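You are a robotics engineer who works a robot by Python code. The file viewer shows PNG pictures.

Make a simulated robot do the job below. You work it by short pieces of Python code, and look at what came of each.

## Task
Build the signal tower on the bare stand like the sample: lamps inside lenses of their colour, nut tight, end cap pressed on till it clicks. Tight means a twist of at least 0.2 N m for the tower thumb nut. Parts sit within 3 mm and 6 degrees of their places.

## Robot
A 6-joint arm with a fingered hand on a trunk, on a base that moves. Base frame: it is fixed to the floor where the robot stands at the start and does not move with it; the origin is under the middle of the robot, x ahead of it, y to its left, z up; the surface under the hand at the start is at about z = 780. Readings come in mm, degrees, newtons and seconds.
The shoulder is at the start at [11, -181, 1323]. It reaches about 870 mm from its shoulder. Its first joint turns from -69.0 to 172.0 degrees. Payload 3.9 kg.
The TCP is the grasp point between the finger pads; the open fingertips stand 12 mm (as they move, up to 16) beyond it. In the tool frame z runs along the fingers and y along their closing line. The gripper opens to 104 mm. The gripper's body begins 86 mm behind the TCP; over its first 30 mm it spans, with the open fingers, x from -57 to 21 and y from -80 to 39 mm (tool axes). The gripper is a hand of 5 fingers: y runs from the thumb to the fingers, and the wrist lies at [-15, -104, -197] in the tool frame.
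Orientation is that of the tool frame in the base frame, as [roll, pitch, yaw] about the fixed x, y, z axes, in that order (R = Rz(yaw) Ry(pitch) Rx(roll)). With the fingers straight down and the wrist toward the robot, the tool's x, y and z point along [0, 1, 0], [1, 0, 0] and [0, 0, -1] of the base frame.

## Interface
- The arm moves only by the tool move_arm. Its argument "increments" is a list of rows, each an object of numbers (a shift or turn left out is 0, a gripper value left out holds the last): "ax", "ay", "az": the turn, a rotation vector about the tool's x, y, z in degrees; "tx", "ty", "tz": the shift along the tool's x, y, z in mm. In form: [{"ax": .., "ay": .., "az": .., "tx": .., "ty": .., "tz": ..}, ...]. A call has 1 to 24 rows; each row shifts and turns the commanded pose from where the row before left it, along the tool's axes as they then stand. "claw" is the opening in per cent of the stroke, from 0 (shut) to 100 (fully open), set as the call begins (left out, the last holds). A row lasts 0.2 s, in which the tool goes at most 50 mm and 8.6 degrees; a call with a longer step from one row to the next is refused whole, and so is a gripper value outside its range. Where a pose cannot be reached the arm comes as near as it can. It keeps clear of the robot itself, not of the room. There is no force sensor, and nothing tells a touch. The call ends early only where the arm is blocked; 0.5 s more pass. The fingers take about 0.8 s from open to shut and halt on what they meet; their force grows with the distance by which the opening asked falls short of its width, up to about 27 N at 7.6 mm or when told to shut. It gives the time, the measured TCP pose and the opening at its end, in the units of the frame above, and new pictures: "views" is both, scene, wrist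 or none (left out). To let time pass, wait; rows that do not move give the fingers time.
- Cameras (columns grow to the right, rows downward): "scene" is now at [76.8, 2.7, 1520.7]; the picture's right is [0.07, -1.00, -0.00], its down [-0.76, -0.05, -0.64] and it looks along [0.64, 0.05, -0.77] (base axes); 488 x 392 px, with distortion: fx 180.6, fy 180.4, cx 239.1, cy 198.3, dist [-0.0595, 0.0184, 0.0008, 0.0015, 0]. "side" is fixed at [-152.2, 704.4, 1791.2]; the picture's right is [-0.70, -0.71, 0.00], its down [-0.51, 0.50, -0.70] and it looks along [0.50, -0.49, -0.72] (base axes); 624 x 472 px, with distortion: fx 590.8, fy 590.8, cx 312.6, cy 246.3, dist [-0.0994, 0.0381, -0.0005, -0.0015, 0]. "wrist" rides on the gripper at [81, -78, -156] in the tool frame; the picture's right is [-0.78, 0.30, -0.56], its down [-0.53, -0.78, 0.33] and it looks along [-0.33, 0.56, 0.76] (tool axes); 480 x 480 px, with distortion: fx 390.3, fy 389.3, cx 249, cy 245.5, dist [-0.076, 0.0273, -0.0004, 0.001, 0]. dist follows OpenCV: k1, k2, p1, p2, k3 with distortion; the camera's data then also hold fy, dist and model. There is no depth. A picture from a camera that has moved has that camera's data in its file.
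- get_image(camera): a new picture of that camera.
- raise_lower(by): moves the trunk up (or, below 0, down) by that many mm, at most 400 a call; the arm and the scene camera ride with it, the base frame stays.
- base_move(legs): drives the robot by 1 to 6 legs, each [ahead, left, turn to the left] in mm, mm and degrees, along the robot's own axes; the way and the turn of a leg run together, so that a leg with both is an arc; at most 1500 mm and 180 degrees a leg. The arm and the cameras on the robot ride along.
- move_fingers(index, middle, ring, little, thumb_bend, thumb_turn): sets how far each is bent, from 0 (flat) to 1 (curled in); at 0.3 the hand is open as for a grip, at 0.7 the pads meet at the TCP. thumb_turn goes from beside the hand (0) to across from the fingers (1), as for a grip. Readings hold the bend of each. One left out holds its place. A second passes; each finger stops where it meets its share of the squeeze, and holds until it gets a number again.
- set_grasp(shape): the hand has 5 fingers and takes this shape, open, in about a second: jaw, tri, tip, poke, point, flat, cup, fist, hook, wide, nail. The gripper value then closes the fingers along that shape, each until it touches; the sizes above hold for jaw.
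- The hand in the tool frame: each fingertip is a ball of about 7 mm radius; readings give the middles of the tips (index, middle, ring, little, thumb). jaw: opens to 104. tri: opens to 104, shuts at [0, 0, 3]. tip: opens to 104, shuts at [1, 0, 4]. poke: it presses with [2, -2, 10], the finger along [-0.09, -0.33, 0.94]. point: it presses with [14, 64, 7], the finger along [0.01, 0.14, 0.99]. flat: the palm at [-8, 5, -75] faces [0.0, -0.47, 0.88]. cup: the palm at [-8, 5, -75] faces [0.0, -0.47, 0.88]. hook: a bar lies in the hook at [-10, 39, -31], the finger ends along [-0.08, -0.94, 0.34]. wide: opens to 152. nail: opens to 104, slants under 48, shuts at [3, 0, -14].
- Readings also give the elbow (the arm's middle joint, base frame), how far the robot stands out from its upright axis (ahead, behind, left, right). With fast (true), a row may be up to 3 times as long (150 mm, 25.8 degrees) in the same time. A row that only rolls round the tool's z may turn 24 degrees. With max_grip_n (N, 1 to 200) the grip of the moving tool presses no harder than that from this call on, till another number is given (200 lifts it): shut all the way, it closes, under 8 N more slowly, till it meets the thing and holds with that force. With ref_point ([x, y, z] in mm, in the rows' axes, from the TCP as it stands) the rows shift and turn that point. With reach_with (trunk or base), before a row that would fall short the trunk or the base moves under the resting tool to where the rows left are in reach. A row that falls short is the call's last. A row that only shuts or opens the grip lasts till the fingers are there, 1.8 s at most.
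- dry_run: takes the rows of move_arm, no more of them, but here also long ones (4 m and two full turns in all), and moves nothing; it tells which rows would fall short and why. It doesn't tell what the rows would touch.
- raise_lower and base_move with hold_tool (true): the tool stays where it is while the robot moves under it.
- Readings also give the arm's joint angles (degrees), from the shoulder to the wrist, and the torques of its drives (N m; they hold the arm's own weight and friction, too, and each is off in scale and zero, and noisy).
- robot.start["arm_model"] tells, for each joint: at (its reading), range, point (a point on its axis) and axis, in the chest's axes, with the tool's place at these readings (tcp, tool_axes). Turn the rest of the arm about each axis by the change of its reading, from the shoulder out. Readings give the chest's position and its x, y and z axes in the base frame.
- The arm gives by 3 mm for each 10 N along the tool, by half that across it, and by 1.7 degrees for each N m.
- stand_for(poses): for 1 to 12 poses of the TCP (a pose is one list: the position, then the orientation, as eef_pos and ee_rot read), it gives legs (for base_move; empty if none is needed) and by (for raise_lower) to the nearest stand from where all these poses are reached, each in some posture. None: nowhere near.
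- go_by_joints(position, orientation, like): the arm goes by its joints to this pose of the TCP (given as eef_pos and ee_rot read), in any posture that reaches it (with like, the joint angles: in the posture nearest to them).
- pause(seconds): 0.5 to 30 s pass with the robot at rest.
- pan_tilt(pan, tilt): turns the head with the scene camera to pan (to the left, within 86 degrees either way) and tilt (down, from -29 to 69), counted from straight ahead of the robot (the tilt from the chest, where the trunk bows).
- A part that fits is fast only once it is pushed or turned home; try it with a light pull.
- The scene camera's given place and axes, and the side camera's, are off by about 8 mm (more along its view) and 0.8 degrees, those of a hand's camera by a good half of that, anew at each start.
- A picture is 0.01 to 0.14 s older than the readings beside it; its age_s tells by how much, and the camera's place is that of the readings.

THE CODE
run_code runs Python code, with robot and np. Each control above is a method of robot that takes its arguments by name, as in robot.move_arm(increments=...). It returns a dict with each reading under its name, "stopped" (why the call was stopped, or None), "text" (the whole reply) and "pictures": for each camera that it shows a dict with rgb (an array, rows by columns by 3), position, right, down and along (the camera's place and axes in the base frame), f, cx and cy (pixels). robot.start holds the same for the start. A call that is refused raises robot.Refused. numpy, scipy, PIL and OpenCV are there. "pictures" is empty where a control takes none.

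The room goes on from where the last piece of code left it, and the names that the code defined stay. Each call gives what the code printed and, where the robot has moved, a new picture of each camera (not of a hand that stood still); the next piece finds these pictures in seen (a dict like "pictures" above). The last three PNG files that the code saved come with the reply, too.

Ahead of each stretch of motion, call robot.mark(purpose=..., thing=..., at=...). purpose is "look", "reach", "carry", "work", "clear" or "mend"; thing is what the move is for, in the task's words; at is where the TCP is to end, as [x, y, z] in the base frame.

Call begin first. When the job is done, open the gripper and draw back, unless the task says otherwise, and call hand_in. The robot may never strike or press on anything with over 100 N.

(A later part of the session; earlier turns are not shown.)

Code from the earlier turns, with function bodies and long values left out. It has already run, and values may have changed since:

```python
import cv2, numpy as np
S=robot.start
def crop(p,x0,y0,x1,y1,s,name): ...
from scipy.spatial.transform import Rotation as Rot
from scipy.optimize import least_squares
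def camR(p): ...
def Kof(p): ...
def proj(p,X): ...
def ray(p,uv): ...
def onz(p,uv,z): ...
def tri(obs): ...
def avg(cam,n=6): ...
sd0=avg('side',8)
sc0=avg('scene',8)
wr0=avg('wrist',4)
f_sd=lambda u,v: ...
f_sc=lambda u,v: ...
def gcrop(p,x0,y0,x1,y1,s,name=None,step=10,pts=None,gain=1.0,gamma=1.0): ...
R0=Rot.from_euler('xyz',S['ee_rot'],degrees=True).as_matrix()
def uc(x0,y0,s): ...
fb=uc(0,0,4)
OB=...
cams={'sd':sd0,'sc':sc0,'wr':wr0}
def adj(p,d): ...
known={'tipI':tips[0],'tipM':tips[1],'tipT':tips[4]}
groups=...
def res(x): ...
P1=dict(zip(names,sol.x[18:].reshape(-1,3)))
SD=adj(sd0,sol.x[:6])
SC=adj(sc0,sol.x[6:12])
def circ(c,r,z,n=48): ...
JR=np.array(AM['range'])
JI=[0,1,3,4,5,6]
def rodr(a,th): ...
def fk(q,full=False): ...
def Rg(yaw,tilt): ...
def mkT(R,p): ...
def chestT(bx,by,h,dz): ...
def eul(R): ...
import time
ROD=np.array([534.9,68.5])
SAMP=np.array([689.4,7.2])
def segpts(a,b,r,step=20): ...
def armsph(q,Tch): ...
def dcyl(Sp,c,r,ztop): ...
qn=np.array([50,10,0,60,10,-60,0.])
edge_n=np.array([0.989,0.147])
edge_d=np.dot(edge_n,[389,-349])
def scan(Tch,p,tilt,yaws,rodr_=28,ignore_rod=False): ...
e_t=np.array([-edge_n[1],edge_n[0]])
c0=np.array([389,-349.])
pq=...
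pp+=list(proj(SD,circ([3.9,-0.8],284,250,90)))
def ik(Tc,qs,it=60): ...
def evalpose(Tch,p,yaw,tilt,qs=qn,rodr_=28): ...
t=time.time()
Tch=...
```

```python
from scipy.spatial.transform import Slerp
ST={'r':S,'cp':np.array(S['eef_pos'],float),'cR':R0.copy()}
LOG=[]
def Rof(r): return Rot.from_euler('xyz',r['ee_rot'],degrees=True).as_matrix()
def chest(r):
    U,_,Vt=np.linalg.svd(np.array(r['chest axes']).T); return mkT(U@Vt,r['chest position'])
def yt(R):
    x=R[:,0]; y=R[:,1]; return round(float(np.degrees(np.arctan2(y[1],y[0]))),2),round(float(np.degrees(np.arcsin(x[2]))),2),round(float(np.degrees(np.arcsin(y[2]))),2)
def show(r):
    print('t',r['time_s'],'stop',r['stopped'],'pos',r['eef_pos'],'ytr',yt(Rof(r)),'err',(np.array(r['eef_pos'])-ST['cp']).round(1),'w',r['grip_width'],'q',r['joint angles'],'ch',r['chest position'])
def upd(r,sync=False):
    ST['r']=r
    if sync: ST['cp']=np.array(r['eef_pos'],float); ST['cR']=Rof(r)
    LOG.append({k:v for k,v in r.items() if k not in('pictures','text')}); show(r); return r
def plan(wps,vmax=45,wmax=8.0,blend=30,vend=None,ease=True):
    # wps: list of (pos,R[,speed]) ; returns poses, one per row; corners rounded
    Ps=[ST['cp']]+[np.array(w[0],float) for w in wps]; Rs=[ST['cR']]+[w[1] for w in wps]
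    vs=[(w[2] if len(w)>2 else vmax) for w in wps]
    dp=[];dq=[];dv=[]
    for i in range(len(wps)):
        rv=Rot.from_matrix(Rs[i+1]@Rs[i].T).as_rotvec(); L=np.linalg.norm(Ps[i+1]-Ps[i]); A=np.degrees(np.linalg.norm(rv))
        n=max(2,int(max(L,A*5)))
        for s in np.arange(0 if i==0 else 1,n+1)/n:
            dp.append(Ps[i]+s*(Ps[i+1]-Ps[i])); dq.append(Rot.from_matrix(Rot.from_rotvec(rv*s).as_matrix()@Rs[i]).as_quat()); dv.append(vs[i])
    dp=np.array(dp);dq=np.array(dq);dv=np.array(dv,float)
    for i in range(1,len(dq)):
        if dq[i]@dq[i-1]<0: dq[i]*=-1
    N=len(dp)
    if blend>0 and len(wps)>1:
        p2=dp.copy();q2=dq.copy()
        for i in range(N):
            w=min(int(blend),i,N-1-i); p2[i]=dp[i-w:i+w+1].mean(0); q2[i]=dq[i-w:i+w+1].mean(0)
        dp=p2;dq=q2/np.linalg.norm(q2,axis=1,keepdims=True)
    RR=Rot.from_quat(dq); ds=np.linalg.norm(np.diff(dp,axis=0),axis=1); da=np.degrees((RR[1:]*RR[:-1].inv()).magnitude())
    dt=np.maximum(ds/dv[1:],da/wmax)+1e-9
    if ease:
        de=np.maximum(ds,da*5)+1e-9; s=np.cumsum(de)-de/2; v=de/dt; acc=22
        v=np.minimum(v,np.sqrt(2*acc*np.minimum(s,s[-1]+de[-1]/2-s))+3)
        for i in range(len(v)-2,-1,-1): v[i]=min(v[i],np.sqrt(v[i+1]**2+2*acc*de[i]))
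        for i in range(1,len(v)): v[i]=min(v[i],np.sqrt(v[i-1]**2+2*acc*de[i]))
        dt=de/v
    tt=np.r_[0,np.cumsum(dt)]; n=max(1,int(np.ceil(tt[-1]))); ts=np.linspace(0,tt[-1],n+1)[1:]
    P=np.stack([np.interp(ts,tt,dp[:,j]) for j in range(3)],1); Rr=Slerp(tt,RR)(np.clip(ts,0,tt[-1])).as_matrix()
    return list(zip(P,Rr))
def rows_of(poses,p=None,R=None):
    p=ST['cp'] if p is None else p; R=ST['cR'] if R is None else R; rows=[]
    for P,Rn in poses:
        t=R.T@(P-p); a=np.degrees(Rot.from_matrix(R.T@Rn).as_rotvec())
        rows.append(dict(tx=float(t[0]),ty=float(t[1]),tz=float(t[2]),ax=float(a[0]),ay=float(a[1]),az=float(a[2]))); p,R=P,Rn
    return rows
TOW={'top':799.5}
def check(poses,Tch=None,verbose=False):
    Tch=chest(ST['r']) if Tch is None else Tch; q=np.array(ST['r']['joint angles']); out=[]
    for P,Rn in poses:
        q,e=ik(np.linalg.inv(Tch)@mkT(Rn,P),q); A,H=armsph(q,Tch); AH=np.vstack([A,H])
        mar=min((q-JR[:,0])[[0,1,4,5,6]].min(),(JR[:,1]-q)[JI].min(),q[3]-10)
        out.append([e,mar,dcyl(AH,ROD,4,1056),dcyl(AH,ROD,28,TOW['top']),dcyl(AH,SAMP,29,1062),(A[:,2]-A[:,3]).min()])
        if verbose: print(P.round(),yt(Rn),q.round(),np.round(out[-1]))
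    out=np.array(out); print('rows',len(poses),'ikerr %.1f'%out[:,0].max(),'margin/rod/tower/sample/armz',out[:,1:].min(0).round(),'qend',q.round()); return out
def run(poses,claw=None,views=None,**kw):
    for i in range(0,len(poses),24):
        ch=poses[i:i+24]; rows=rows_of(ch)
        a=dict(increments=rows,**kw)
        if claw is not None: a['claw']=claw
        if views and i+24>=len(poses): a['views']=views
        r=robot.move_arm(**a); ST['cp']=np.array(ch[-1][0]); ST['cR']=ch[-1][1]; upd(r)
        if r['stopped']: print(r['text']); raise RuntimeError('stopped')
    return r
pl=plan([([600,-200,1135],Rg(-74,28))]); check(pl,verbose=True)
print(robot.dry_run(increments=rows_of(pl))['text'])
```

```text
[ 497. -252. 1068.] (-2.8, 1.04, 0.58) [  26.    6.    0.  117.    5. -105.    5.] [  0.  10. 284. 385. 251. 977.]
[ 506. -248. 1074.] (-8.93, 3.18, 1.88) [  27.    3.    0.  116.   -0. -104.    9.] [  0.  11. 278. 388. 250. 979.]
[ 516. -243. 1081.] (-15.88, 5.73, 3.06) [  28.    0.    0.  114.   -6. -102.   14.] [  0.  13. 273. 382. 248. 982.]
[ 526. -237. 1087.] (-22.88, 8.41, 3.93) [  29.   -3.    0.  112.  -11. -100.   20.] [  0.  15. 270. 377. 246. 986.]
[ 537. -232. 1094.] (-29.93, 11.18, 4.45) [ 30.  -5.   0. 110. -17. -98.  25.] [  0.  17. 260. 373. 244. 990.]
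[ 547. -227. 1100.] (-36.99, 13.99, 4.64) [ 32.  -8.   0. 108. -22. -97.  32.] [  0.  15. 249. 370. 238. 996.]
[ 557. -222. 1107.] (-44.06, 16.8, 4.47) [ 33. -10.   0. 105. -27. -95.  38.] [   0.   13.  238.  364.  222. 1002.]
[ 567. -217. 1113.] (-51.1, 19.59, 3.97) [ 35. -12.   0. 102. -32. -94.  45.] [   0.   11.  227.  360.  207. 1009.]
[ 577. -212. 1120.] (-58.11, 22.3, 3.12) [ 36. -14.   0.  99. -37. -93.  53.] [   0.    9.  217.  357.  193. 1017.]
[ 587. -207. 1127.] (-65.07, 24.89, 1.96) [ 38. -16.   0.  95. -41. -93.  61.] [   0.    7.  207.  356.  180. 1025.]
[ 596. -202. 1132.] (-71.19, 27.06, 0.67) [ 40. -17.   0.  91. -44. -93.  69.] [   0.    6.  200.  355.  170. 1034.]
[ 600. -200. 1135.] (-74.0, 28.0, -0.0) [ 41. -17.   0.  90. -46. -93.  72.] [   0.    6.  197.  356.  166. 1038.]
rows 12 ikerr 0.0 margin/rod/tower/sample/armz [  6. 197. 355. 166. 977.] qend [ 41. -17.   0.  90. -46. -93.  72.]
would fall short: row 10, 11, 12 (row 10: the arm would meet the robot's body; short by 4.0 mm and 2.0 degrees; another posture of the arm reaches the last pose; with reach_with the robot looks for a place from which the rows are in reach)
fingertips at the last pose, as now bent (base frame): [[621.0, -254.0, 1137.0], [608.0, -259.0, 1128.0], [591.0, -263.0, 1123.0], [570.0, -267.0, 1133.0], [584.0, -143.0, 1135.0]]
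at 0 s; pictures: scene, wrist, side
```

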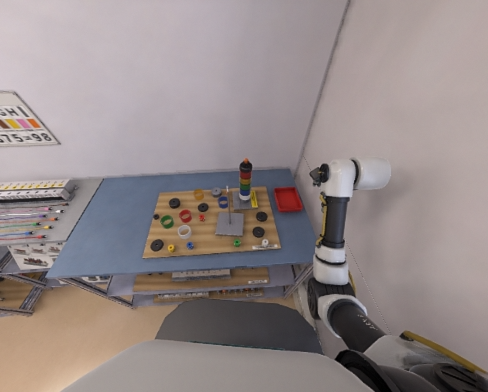

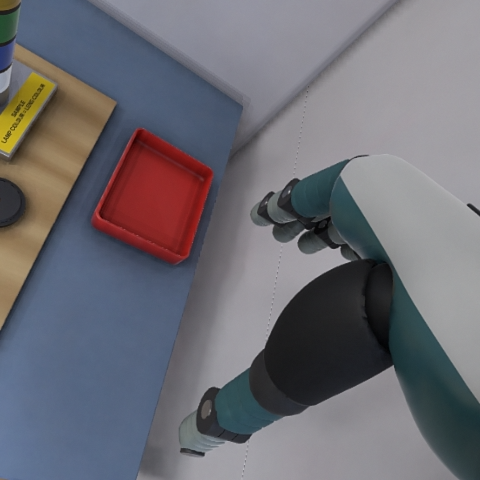

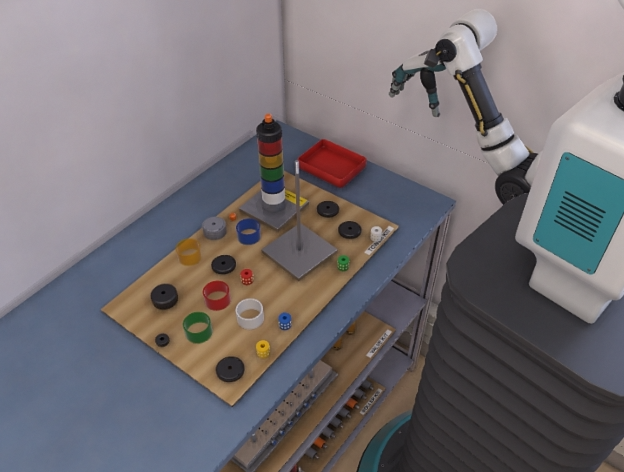

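```python
def testpose(Tf,p,yaw,tilt):
    M=chest(ST['r'])@np.linalg.inv(Tf)@mkT(Rg(yaw,tilt),p)
    r=robot.dry_run(increments=rows_of([(M[:3,3],M[:3,:3])])); return r['text'].split('\n')[0]
Tf=chestT(-28,345,15,-110)
for k,z,tl,ys in [('foot',805,28,(-60,-50)),('lensB',805,28,(-90,-75)),('lensY',805,28,(-45,-30)),('lampW',805,28,(-60,30)),('d2',795,28,(-45,-15)),('d3',795,28,(-45,15)),('nut',800,0,(45,60,75)),('d4',795,28,(15,30,60)),('lampG',805,28,(-75,-45,-15)),('lampY',805,28,(0,30)),('lampB',805,28,(-30,0)),('lensG',805,28,(0,30)),('lensW',805,28,(-30,0)),('top',805,28,(-15,15)),('rodbase',820,28,(-45,-15,15,30)),('rodbase',1095,28,(-45,-30,-15,0,15,30))]:
    for y in ys:
        r=evalpose(Tf,[*P1[k][:2],z],y,tl)
        print(k,z,y,None if r is None else (r[0].round().tolist(),np.round(r[2:4]).tolist()),testpose(Tf,[*P1[k][:2],z],y,tl)[:110])
```

```text
foot 805 -60 ([45.0, 6.0, 0.0, 38.0, -30.0, -50.0, 94.0], [51.0, 38.0]) every row is in reach
foot 805 -50 ([43.0, 8.0, 0.0, 43.0, -19.0, -48.0, 79.0], [24.0, 39.0]) every row is in reach
lensB 805 -90 ([37.0, 5.0, 0.0, 51.0, -40.0, -75.0, 118.0], [14.0, 23.0]) every row is in reach
lensB 805 -75 ([31.0, 7.0, 0.0, 62.0, -32.0, -68.0, 103.0], [11.0, 15.0]) every row is in reach
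lensY 805 -45 ([39.0, 0.0, 0.0, 51.0, -25.0, -51.0, 79.0], [92.0, 125.0]) every row is in reach
lensY 805 -30 ([39.0, 4.0, 0.0, 54.0, -7.0, -49.0, 56.0], [53.0, 129.0]) every row is in reach
lampW 805 -60 None would fall short: row 1 (row 1: the arm can't take that pose from this posture; short by 139.0 mm and 31.0 deg
lampW 805 30 ([2.0, 66.0, 0.0, 61.0, 113.0, -71.0, -44.0], [103.0, 166.0]) every row is in reach
d2 795 -45 ([4.0, 45.0, 0.0, 79.0, 25.0, -45.0, 71.0], [43.0, 97.0]) every row is in reach
d2 795 -15 ([13.0, 51.0, 0.0, 65.0, 70.0, -46.0, 12.0], [80.0, 70.0]) every row is in reach
d3 795 -45 ([-25.0, 58.0, 0.0, 98.0, 14.0, -38.0, 103.0], [68.0, 143.0]) every row is in reach
d3 795 15 ([5.0, 60.0, 0.0, 66.0, 102.0, -59.0, -25.0], [79.0, 106.0]) every row is in reach
nut 800 45 ([30.0, -16.0, 0.0, 76.0, 2.0, -73.0, -26.0], [193.0, 304.0]) would fall short: row 1 (row 1: the arm would meet the robot's body; short by 83.0 mm and 9.0 degrees; another
nut 800 60 ([34.0, -12.0, 0.0, 73.0, 13.0, -78.0, -40.0], [179.0, 281.0]) every row is in reach
nut 800 75 ([38.0, -9.0, 0.0, 67.0, 23.0, -83.0, -54.0], [173.0, 264.0]) every row is in reach
d4 795 15 ([-1.0, -15.0, 0.0, 116.0, 11.0, -77.0, 5.0], [183.0, 343.0]) would fall short: row 1 (row 1: the arm would meet the robot's body; short by 92.0 mm and 10.0 degrees; the la
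d4 795 30 ([3.0, -7.0, 0.0, 113.0, 25.0, -84.0, -2.0], [146.0, 304.0]) would fall short: row 1 (row 1: the arm would meet the robot's body; short by 42.0 mm and 5.0 degrees; the las
d4 795 60 ([15.0, -0.0, 0.0, 100.0, 44.0, -99.0, -22.0], [101.0, 245.0]) every row is in reach
lampG 805 -75 ([-15.0, 24.0, 0.0, 116.0, -18.0, -81.0, 110.0], [73.0, 199.0]) every row is in reach
lampG 805 -45 ([-33.0, 51.0, 0.0, 118.0, -1.0, -53.0, 111.0], [56.0, 176.0]) every row is in reach
lampG 805 -15 None would fall short: row 1 (row 1: the arm can't take that pose from this posture; short by 61.0 mm and 10.0 degr
lampY 805 0 ([-11.0, -8.0, 0.0, 126.0, 8.0, -73.0, 21.0], [162.0, 304.0]) would fall short: row 1 (row 1: the arm would meet the robot's body; short by 79.0 mm and 12.0 degrees; the la
lampY 805 30 ([-3.0, 10.0, 0.0, 121.0, 40.0, -81.0, 5.0], [115.0, 280.0]) every row is in reach
lampB 805 -30 ([-14.0, -6.0, 0.0, 124.0, -14.0, -66.0, 51.0], [97.0, 260.0]) would fall short: row 1 (row 1: the arm would meet the robot's body; short by 63.0 mm and 18.0 degrees; the la
lampB 805 0 ([-14.0, 18.0, 0.0, 125.0, 23.0, -65.0, 35.0], [85.0, 238.0]) every row is in reach
lensG 805 0 ([14.0, -9.0, 0.0, 98.0, 5.0, -68.0, 23.0], [129.0, 277.0]) every row is in reach
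lensG 805 30 ([22.0, 2.0, 0.0, 89.0, 34.0, -79.0, -2.0], [69.0, 203.0]) every row is in reach
lensW 805 -30 ([-1.0, -10.0, 0.0, 112.0, -17.0, -66.0, 51.0], [90.0, 230.0]) would fall short: row 1 (row 1: the arm would meet the robot's body; short by 45.0 mm and 15.0 degrees; no cle
lensW 805 0 ([0.0, 8.0, 0.0, 114.0, 19.0, -70.0, 28.0], [92.0, 218.0]) every row is in reach
top 805 -15 ([31.0, -7.0, 0.0, 69.0, -6.0, -55.0, 42.0], [130.0, 240.0]) every row is in reach
top 805 15 ([39.0, 2.0, 0.0, 60.0, 27.0, -62.0, 4.0], [83.0, 168.0]) every row is in reach
rodbase 820 -45 ([-2.0, 30.0, 0.0, 106.0, 3.0, -65.0, 81.0], [-9.0, 79.0]) every row is in reach
rodbase 820 -15 ([-5.0, 45.0, 0.0, 103.0, 39.0, -49.0, 51.0], [-9.0, 66.0]) every row is in reach
rodbase 820 15 ([7.0, 49.0, 0.0, 88.0, 76.0, -59.0, 1.0], [-9.0, 46.0]) every row is in reach
rodbase 820 30 ([18.0, 46.0, 0.0, 76.0, 82.0, -74.0, -19.0], [-10.0, 44.0]) every row is in reach
rodbase 1095 -45 ([24.0, 51.0, 0.0, 125.0, 30.0, -104.0, 86.0], [32.0, 85.0]) every row is in reach
rodbase 1095 -30 None would fall short: row 1 (row 1: the arm can't take that pose from this posture; short by 19.0 mm and 5.0 degre
rodbase 1095 -15 None would fall short: row 1 (row 1: the arm can't take that pose from this posture; short by 34.0 mm and 6.0 degre
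rodbase 1095 0 None would fall short: row 1 (row 1: the arm can't take that pose from this posture; short by 21.0 mm and 3.0 degre
rodbase 1095 15 ([26.0, 71.0, 0.0, 102.0, 91.0, -76.0, 25.0], [32.0, 65.0]) every row is in reach
rodbase 1095 30 ([39.0, 60.0, 0.0, 91.0, 91.0, -94.0, 8.0], [32.0, 64.0]) every row is in reach
at 0 s; pictures: scene, wrist, side
```

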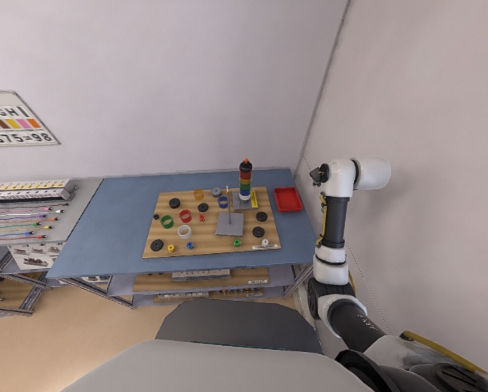

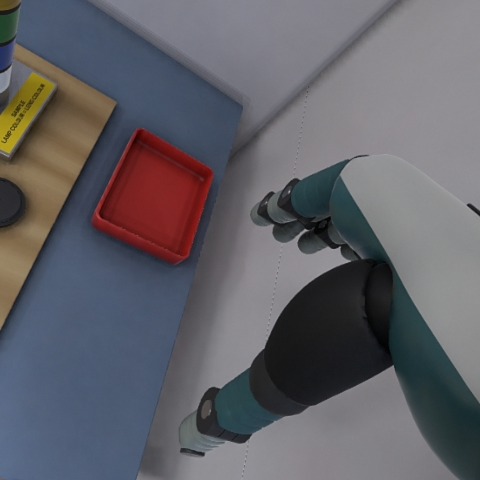

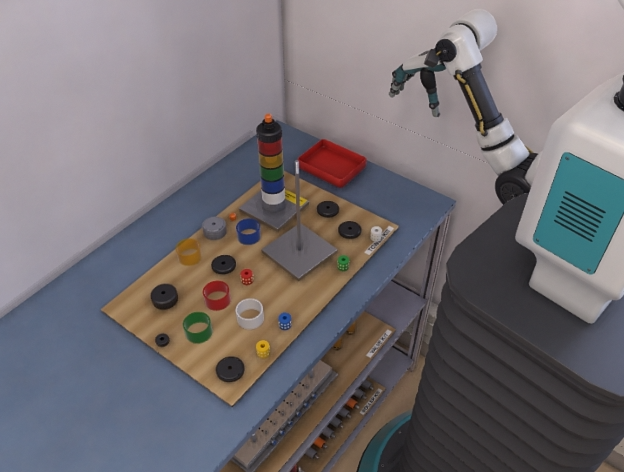

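```python
pl=plan([([600,-220,1135],Rg(-62,28))]); check(pl)
d=robot.dry_run(increments=rows_of(pl))['text']; print(d)
assert d.startswith('every')
robot.mark(purpose='reach',thing='grey foot of the tower',at=[729,163,806])
r=run(pl)
V=[]  # wrist views with their readings
def snap(name,n=3):
    rs=[robot.get_image(camera='wrist') for i in range(n)]
    p=dict(rs[-1]['pictures']['wrist']); p['rgb']=np.mean([q['pictures']['wrist']['rgb'].astype(float) for q in rs],0).round().astype(np.uint8)
    p['name']=name; p['r']=ST['r']; V.append(p); return p
w1=snap('w1'); sd1=avg('side',3)
print(robot.get_image(camera='wrist').keys())
# an arc that ends 32 back, 346 left, turned 15 degrees
th=np.radians(15); M=np.array([[np.sin(th),-(1-np.cos(th))],[1-np.cos(th),np.sin(th)]])/th
leg=np.linalg.solve(M,[-31.5,346]); print(leg)
```

```text
rows 10 ikerr 0.0 margin/rod/tower/sample/armz [ 10. 229. 361. 189. 978.] qend [ 40. -11.   0.  96. -32. -94.  61.]
every row is in reach
fingertips at the last pose, as now bent (base frame): [[632.0, -268.0, 1137.0], [620.0, -275.0, 1128.0], [605.0, -283.0, 1123.0], [584.0, -292.0, 1133.0], [572.0, -167.0, 1135.0]]
t 3.2 stop None pos [598.3, -220.6, 1133.9] ytr (-61.8, 27.9, 0.0) err [-1.7 -0.6 -1.1] w 103.5 q [39.5, -11.1, 0.0, 96.9, -32.1, -94.2, 60.4] ch [-27.0, -3.6, 1323.2]
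dict_keys(['stopped', 'text', 'taken', 'pictures'])
[ 13.97141461 348.14487371]
at 3 s; pictures: scene, wrist, side
```

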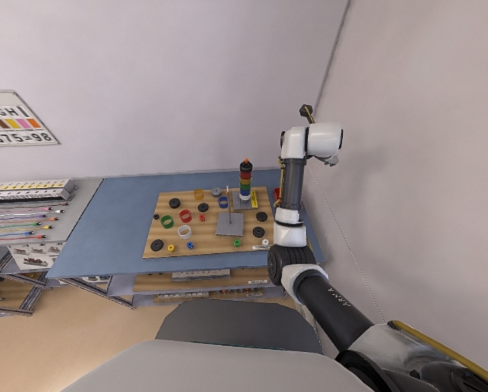

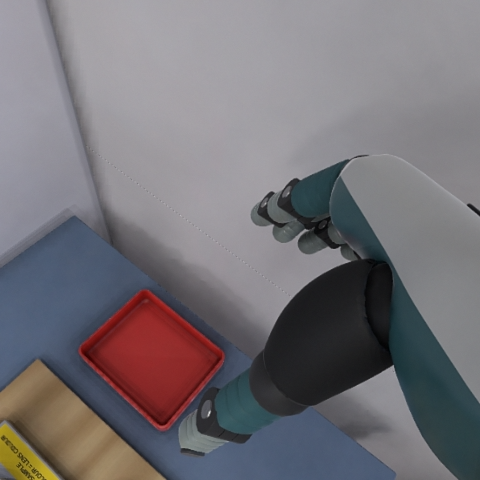

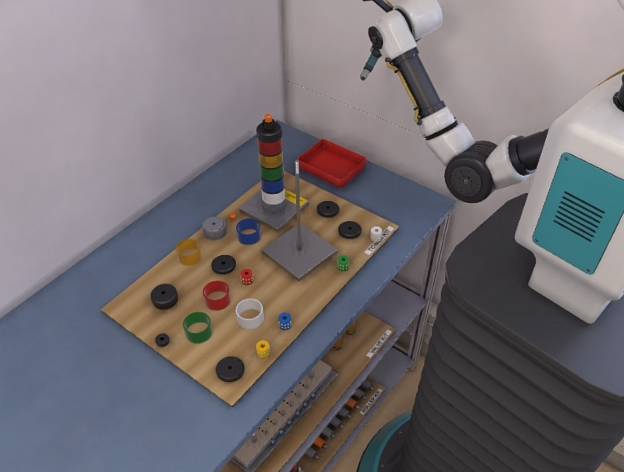

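```python
r=robot.base_move(legs=[[14,348,15]]); upd(r,True); print(r['robot x, y, heading'],r['stands out'])
assert not r['stopped']
w2=snap('w2'); sd2=avg('side',3)
pl=[(ST['cp']-[0,0,110],ST['cR'])]; Tn=chest(r); Tn[2,3]-=110; o=check(pl,Tn)
assert o[0,2]>25
r=robot.raise_lower(by=-110); upd(r,True); print(r['robot x, y, heading'],r['chest axes'])
w3=snap('w3'); sd3=avg('side',3)
gcrop(w2,0,0,480,480,2,'a.png',step=40); gcrop(w3,0,0,480,480,2,'b.png',step=40)
```

```text
t 6.0 stop None pos [603.4, 286.7, 1134.2] ytr (-47.15, 28.0, 0.09) err [0. 0. 0.] w 103.5 q [39.6, -11.2, 0.0, 96.8, -32.1, -94.2, 60.4] ch [-57.5, 339.2, 1322.4]
[-29.5, 345.3, 14.9] [644.0, 288.0, 284.0, 303.0]
rows 1 ikerr 0.0 margin/rod/tower/sample/armz [ 12. 134. 251. 178. 915.] qend [ 39. -11.   0.  97. -31. -94.  61.]
t 8.0 stop None pos [603.4, 284.8, 1026.2] ytr (-47.1, 28.0, -0.0) err [0. 0. 0.] w 103.5 q [41.6, -11.8, 0.0, 100.3, -32.8, -96.2, 58.8] ch [-43.5, 341.5, 1212.0]
[-29.5, 345.3, 14.9] [[0.9658, 0.2531, -0.0558], [-0.2534, 0.9674, 0.0016], [0.0544, 0.0126, 0.9984]]
at 8 s; pictures: scene, wrist, side, a.png, b.png
```

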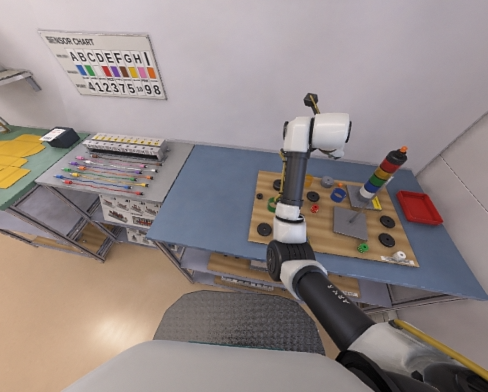

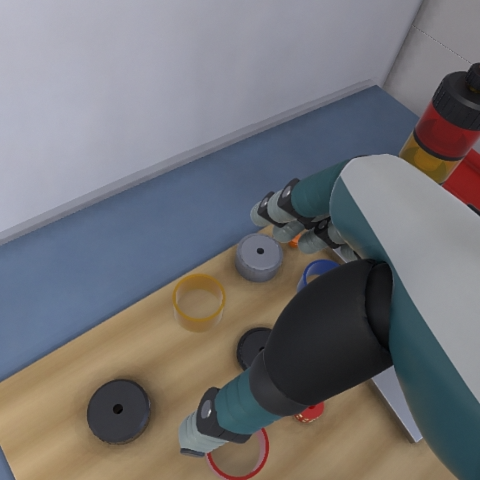

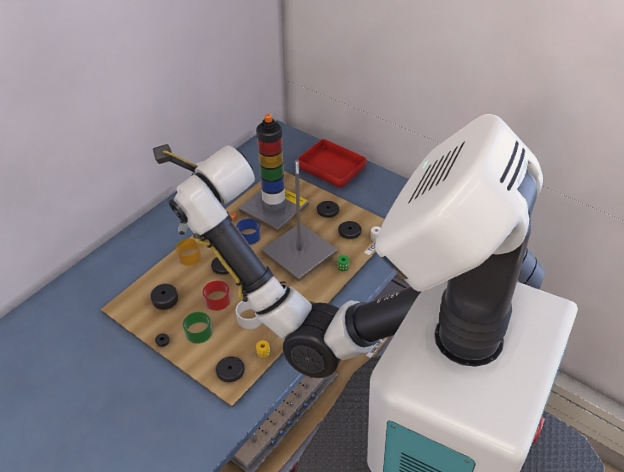

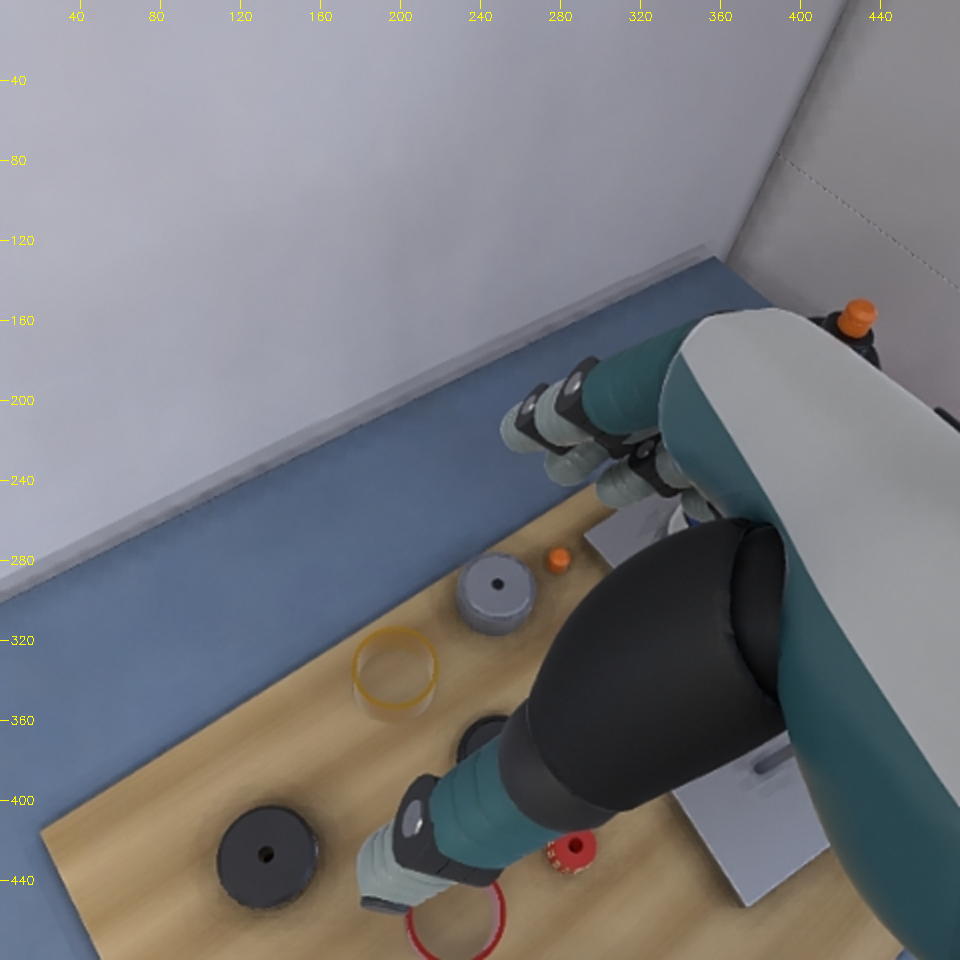

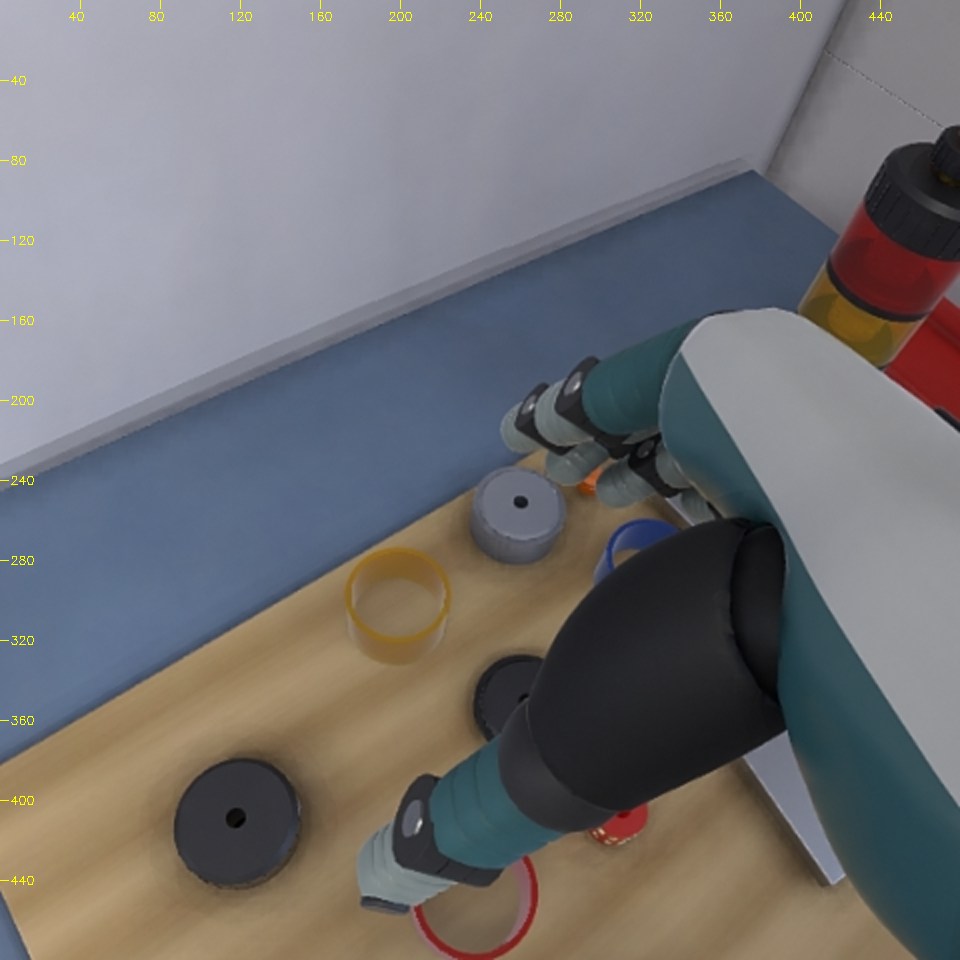

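```python
r=robot.set_grasp(shape='tri'); upd(r); print(r['bend'],r['fingertips'])
w4=snap('w4')
def blob(p,uv,rad,dark=True,ch=None):
    im=p['rgb'].astype(float); g=im.max(2) if ch is None else im[...,ch]
    c=np.array(uv,float)
    for _ in range(4):
        x0,y0=int(c[0]-rad-2),int(c[1]-rad-2); n=int(2*rad+6)
        Y,X=np.mgrid[y0:y0+n,x0:x0+n]; w=g[y0:y0+n,x0:x0+n]; d=np.hypot(X-c[0],Y-c[1])
        bg=np.median(w[(d>rad-1)&(d<rad+1)]); v=(bg-w) if dark else (w-bg); pk=np.percentile(v[d<rad*0.6],80)
        v=np.clip((v/pk-0.2)/0.5,0,1)*(d<rad); c=np.array([(v*X).sum(),(v*Y).sum()])/v.sum()
    return c,np.sqrt(v.sum()/np.pi)
for p,L in [(w2,[(248.5,292),(132.5,427),(287.5,422.5)]),(w3,[(260,250.5),(117.5,409)])]:
    for uv in L: print(p['name'],blob(p,uv,7))
gcrop(w2,220,220,440,470,5,'a.png',step=20); gcrop(w1,0,190,260,480,4,'b.png',step=20); gcrop(w3,340,40,480,200,7,'c.png',step=20,gamma=.6)
```

```text
t 8.8 stop None pos [604.1, 285.9, 1024.9] ytr (-47.1, 27.9, 0.0) err [ 0.7  1.1 -1.3] w 101.9 q [41.5, -11.8, 0.0, 100.1, -32.8, -96.1, 58.9] ch [-43.4, 341.5, 1212.1]
[0.31, 0.3, 0.94, 0.92, 0.3, 0.97] [[9.0, 57.9, 3.4], [-9.2, 59.2, 4.1], [-25.1, -7.1, -52.8], [-35.2, -9.1, -55.1], [0.1, -58.7, 2.0]]
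w2 (array([248.47474836, 291.68023906]), np.float64(2.9772016880747354))
w2 (array([132.61948157, 426.71953518]), np.float64(3.992150567578652))
w2 (array([286.96391447, 421.05344416]), np.float64(4.232697055553809))
w3 (array([259.96051632, 250.57947355]), np.float64(3.4203799058844626))
w3 (array([117.46493717, 408.53999104]), np.float64(5.050199165928338))
at 9 s; pictures: scene, wrist, side, a.png, b.png, c.png
```

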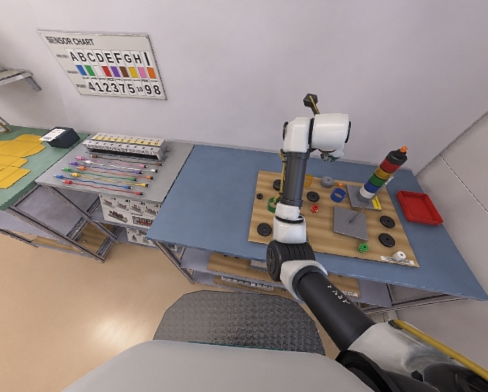

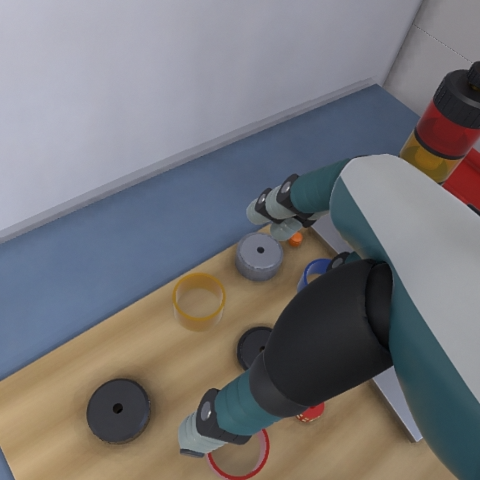

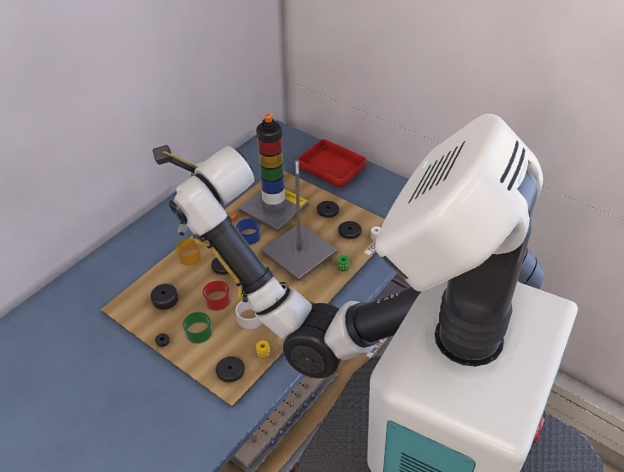

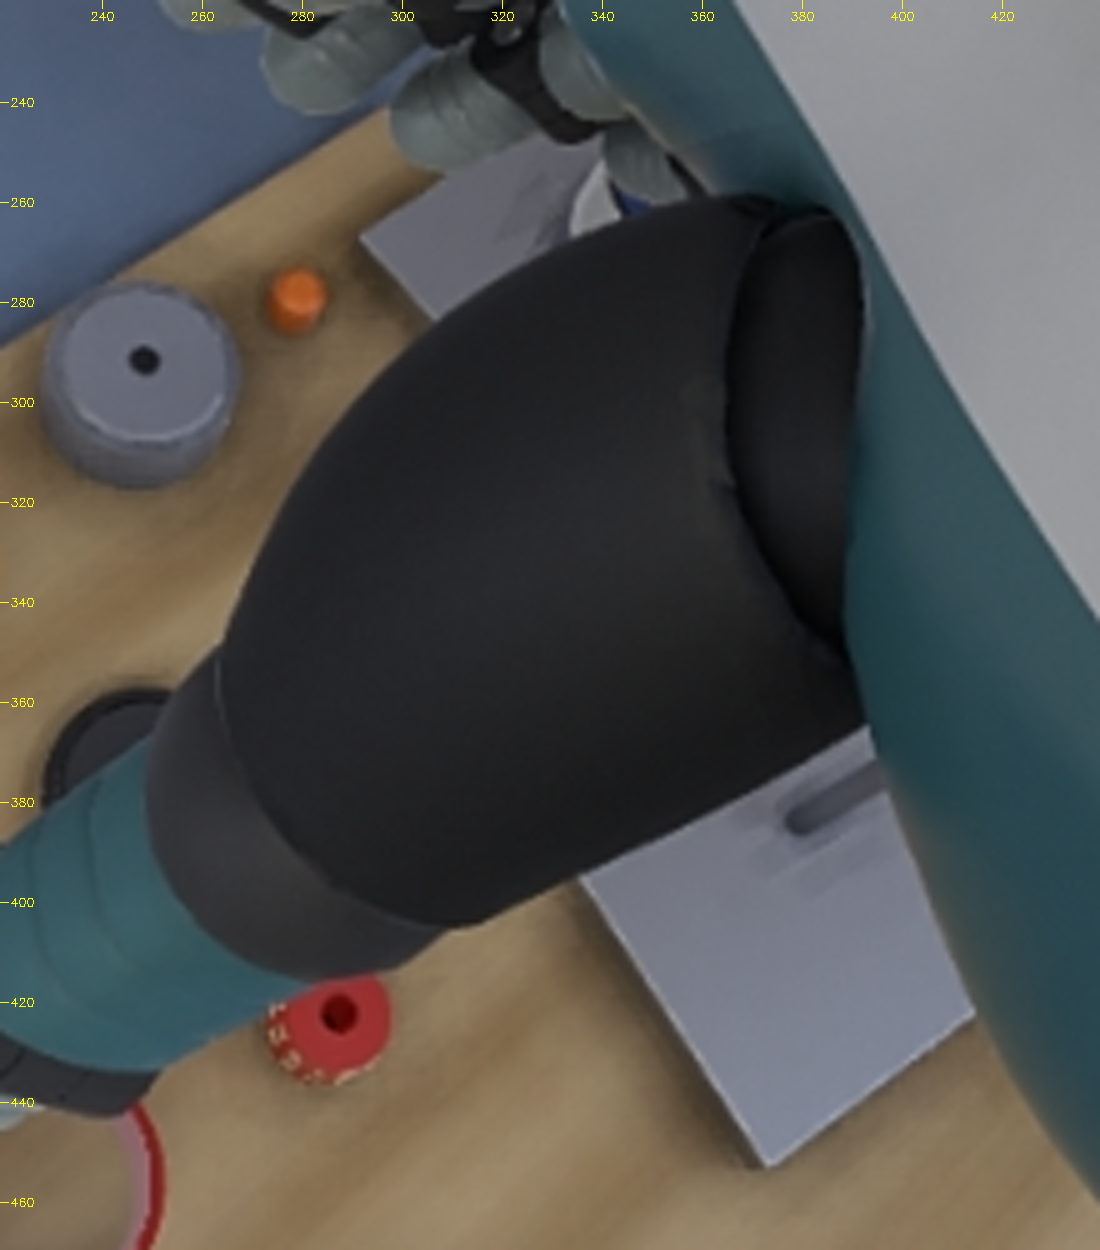

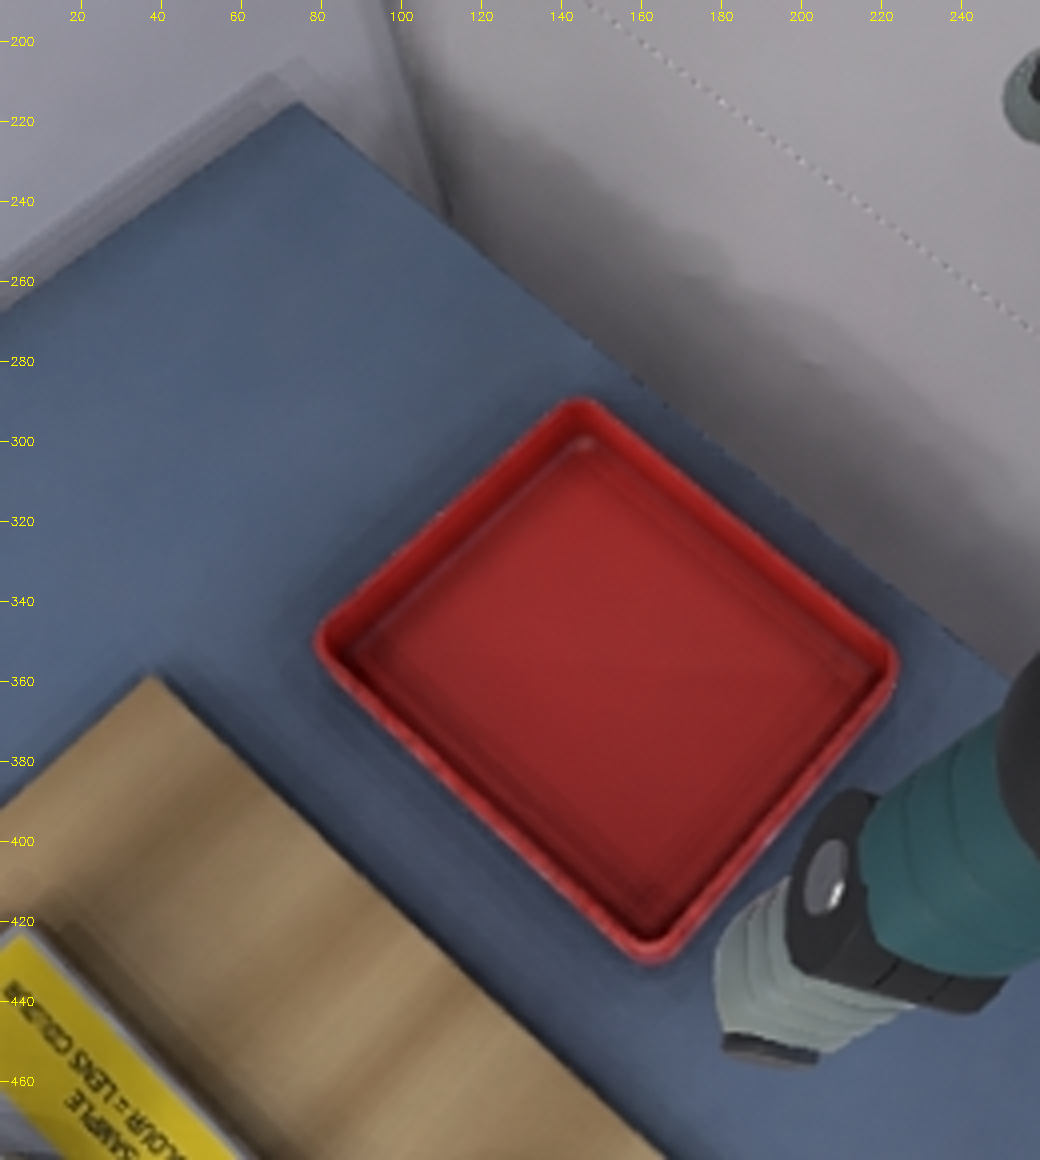

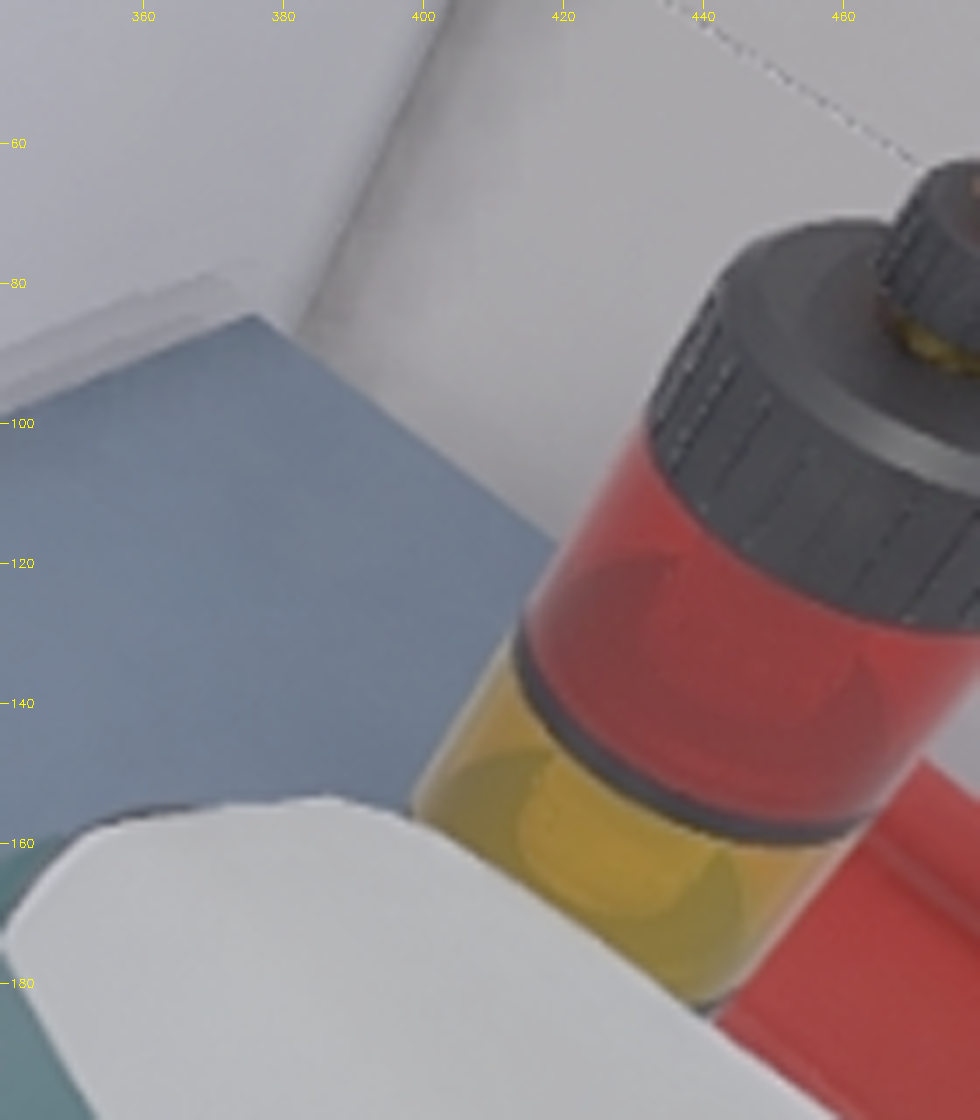

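```python
wr0['r']=S; wr0['name']='w0'
def toolT(r): return mkT(Rof(r),np.array(r['eef_pos'],float))
def camT(p): return mkT(camR(p).T,p['position'])
Es=[np.linalg.inv(toolT(p['r']))@camT(p) for p in (wr0,w1,w2,w3,w4)]
for E in Es: print(E[:3,3].round(2),np.degrees(Rot.from_matrix(E[:3,:3]).as_rotvec()).round(2))
E0=mkT(Rot.from_matrix([E[:3,:3] for E in Es]).mean().as_matrix(),np.mean([E[:3,3] for E in Es],0))
def dT(d): return mkT(Rot.from_rotvec(np.radians(d[3:6])).as_matrix(),np.array(d[:3],float))
WI={k:wr0[k] for k in('f','fy','cx','cy','dist')}
def wcam(Tt,E,rgb=None):
    M=Tt@E; return dict(WI,position=M[:3,3],right=M[:3,0],down=M[:3,1],along=M[:3,2],rgb=rgb)
def Eof(d):
    return mkT(Rot.from_rotvec(np.radians(d[3:6])).as_matrix()@E0[:3,:3],E0[:3,3]+d[:3])
a5=uc(220,220,5); b4=uc(0,190,4); c7=uc(340,40,7); h2=uc(0,0,2)
OB=[(k,'w0' if c=='wr' else c,uv) for k,c,uv in OB if not(k.startswith('tip') and c=='wr')]
OB+=[('tabFR','w1',b4(299,101)),('bc4','w1',b4(152,673)),('tr1','w1',b4(320,641)),('tr2','w1',b4(581,402)),('tr3','w1',b4(894,665)),('tr4','w1',b4(651,955)),
('foot','w2',(248.47,291.68)),('top','w2',(132.62,426.72)),('lampR','w2',a5(339,1014)),('st2','w2',a5(768,1166)),('rodbase','w2',a5(799,822)),('cap','w2',a5(299,293)),('bc1','w2',h2(41,832)),('tabFR','w2',h2(714,256)),('sp1','w2',a5(360,237)),('sp1','sd',f_sd(597,434)),
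('lensY','w2',h2(395.5,667.5)),('lensY','w3',h2(398,596)),('samplecap','w2',h2(860.5,312)),
('foot','w3',(259.96,250.58)),('top','w3',(117.46,408.54)),('tabFR','w3',c7(254,314)),('st2','w3',h2(833,882))]
WV={'w0':wr0,'w1':w1,'w2':w2,'w3':w3}
TIPOBS=[(np.array([6,58.2,2.8]),fb(1048,858)),(np.array([-11,59.1,3.9]),a5(315,65)),(np.array([-28.2,59,0.3]),a5(440,120))]
groups[4].append('sp1')
def BA(verbose=True):
    global P1,E1,SD,SC,WT,XBA
    names=sorted({o[0] for o in OB}-set(known)); wn=list(WV); nw=len(wn)
    X0=[]
    for n in names:
        if n in P1: X0.append(P1[n])
        else: X0.append(tri([((WV[c] if c in WV else cams[c]),uv) for k,c,uv in OB if k==n])[0])
    TT={c:WV[c].get('T',toolT(WV[c]['r'])) for c in wn}
    bycam={}
    for o in OB: bycam.setdefault(o[1],[]).append(o)
    def unpack(x):
        E=Eof(x[12:18]); C={'sd':adj(sd0,x[:6]),'sc':adj(sc0,x[6:12])}; W={}
        for i,c in enumerate(wn): W[c]=TT[c]@dT(x[18+6*i:24+6*i]); C[c]=wcam(W[c],E)
        P=dict(zip(names,x[18+6*nw:].reshape(-1,3))); P.update(known); return E,C,W,P
    def res(x):
        E,C,W,P=unpack(x); r=[]
        for c,L in bycam.items():
            e=proj(C[c],[P[o[0]] for o in L])-np.array([o[2] for o in L]); sg=np.array([0.8 if o[0][:2] in('tr','ti','sa','ca') or o[0]=='rodbase' else 0.35 for o in L]); r+=list((e/sg[:,None]).ravel())
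        for X,uv in TIPOBS: r+=list((proj(wcam(np.eye(4),E),X)[0]-uv)/2.0)
        for i,(sp,sr) in enumerate([(6,.6),(6,.6),(3,.35)]+[(.5,.08)]*nw): r+=list(x[6*i:6*i+3]/sp)+list(x[6*i+3:6*i+6]/sr)
        for g in groups:
            z=np.array([P[k][2] for k in g]); r+=list((z-z.mean())/0.2)
        r+=list((P['rodtop']-P['rodbase'])[:2]/0.3)
        r+=[(P['tabFR'][2]-780)/5,(P['bc1'][2]-P['tabFR'][2]-4)/3]
        return np.array(r)
    sol=least_squares(res,np.r_[np.zeros(18+6*nw),np.ravel(X0)],loss='soft_l1',f_scale=2); XBA=sol.x
    E1,C,WT,P=unpack(sol.x); P1={k:P[k] for k in names}; SD=C['sd']; SC=C['sc']
    cov=np.linalg.inv(sol.jac.T@sol.jac); sg=np.sqrt(np.diag(cov))
    print('cost',round(sol.cost,1),'n',len(sol.fun)-len(sol.x)); print(sol.x[:18+6*nw].reshape(-1,6).round(2)); print('E sd',sg[12:18].round(2))
    if verbose:
        for i,k in enumerate(names): print(k,P1[k].round(1),sg[18+6*nw+3*i:21+6*nw+3*i].round(1),end='; ')
    for k,c,uv in OB:
        e=proj(C[c],P[k])[0]-uv
        if np.abs(e).max()>1: print('\nres',k,c,e.round(1),end='')
    print('\ntips',[(proj(wcam(np.eye(4),E1),X)[0]-uv).round(1) for X,uv in TIPOBS])
BA()
```

```text
[  79.57  -76.37 -154.93] [-38.71  38.55 143.65]
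[  81.19  -77.67 -156.73] [-38.53  38.66 143.7 ]
[  82.11  -77.32 -156.26] [-38.81  38.44 143.61]
[  82.1   -77.94 -156.58] [-38.65  38.31 143.57]
[  81.5   -76.25 -155.66] [-38.78  38.28 143.66]
cost 32.2 n 132
[[-1.30e-01 -2.66e+00 -1.03e+01  1.90e-01  4.00e-02 -1.50e-01]
 [-1.09e+00 -7.28e+00  8.42e+00 -2.40e-01 -2.40e-01 -4.60e-01]
 [-3.23e+00 -4.56e+00  4.20e-01 -2.80e-01 -2.30e-01  1.70e-01]
 [ 4.00e-02 -2.00e-01 -5.00e-02 -4.00e-02 -0.00e+00  3.00e-02]
 [ 1.00e-02  3.00e-02  4.00e-02  3.00e-02 -1.00e-02 -6.00e-02]
 [-9.00e-02  4.10e-01  3.00e-02 -1.00e-02 -3.00e-02 -3.00e-02]
 [ 1.00e-01 -4.00e-01  1.30e-01  0.00e+00  4.00e-02  6.00e-02]]
E sd [1.16 1.42 1.46 0.13 0.14 0.11]
bc1 [715.2 483.1 787.9] [1.5 1.4 2.2]; bc2 [341.7 426.6 787.9] [1.5 1.5 2.2]; bc3 [ 430.3 -166.1  787.9] [1.5 2.  2.2]; bc4 [ 804.2 -108.8  787.9] [1.5 1.2 2.2]; cap [730.7 104.  803.7] [2.6 2.5 4.7]; d1 [625.3 216.8 800.6] [1.8 1.4 2.3]; d2 [588.8 -82.5 800.6] [1.8 1.8 2.3]; d3 [500.3 -66.8 800.6] [1.6 1.8 2.3]; d4 [401.8 381.  800.6] [1.6 1.5 2.3]; foot [727.6 161.9 816.1] [1.5 1.3 2.6]; lampB [407.3 230.5 815.1] [1.4 1.5 2.1]; lampG [433.5  27.9 815.1] [1.4 1.6 2.1]; lampR [554.5 207.4 815.1] [1.1 1.2 2.1]; lampW [442.6 -94.2 815.1] [1.5 1.8 2.1]; lampY [387.2 308.  815.1] [1.4 1.5 2.1]; lensB [657.2 114.6 819.6] [1.7 1.5 2.2]; lensG [520.4 367.  819.6] [1.6 1.4 2.2]; lensR [558.7 287.9 819.6] [1.6 1.4 2.2]; lensW [471.4 269.5 819.6] [1.5 1.4 2.2]; lensY [703.2 254.  819.6] [1.3 1.1 2.2]; nut [547.9 437.1 805. ] [2.1 1.5 3.1]; rodbase [533.3  68.2 802.4] [1.3 1.4 1.9]; rodtop [ 533.3   68.2 1055.4] [1.3 1.4 2. ]; samplecap [ 687.1    7.9 1060.5] [1.9 2.8 2.6]; sp1 [739.4  75.6 802.4] [1.3 1.3 1.9]; sp3 [636.7 -62.9 802.4] [1.3 1.2 1.9]; st1 [592.9 129.2 802.4] [1.5 1.4 1.9]; st2 [472.1 128.8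 802.4] [1.1 1.3 1.9]; st3 [473.    6.8 802.4] [1.4 1.6 1.9]; tabFR [ 980.9 -268.   779.6] [1.8 1.3 2.4]; tabNR [ 390.5 -350.1  779.6] [1.8 2.8 2.4]; top [637.1 369.  815.7] [1.2 1.2 2.4]; tr1 [ 768.1 -153.8  811.7] [1.6 1.3 2.1]; tr2 [ 783.7 -265.4  811.7] [1.7 1.3 2.1]; tr3 [ 644.3 -285.   811.7] [1.5 1.5 2.1]; tr4 [ 627.2 -173.3  811.7] [1.3 1.3 2.1]; 
res tr3 w0 [-1.9  0.6]
res tr3 sc [-0.3 -1.3]
res tr4 w0 [-1.1 -0.4]
res tr4 sc [ 1.3 -1. ]
res tr3 w1 [ 0.1 -1.4]
tips [array([0.3, 0.8]), array([ 0.7, -1.9]), array([0.9, 0.8])]
at 9 s; pictures: none, as the robot has not moved
```

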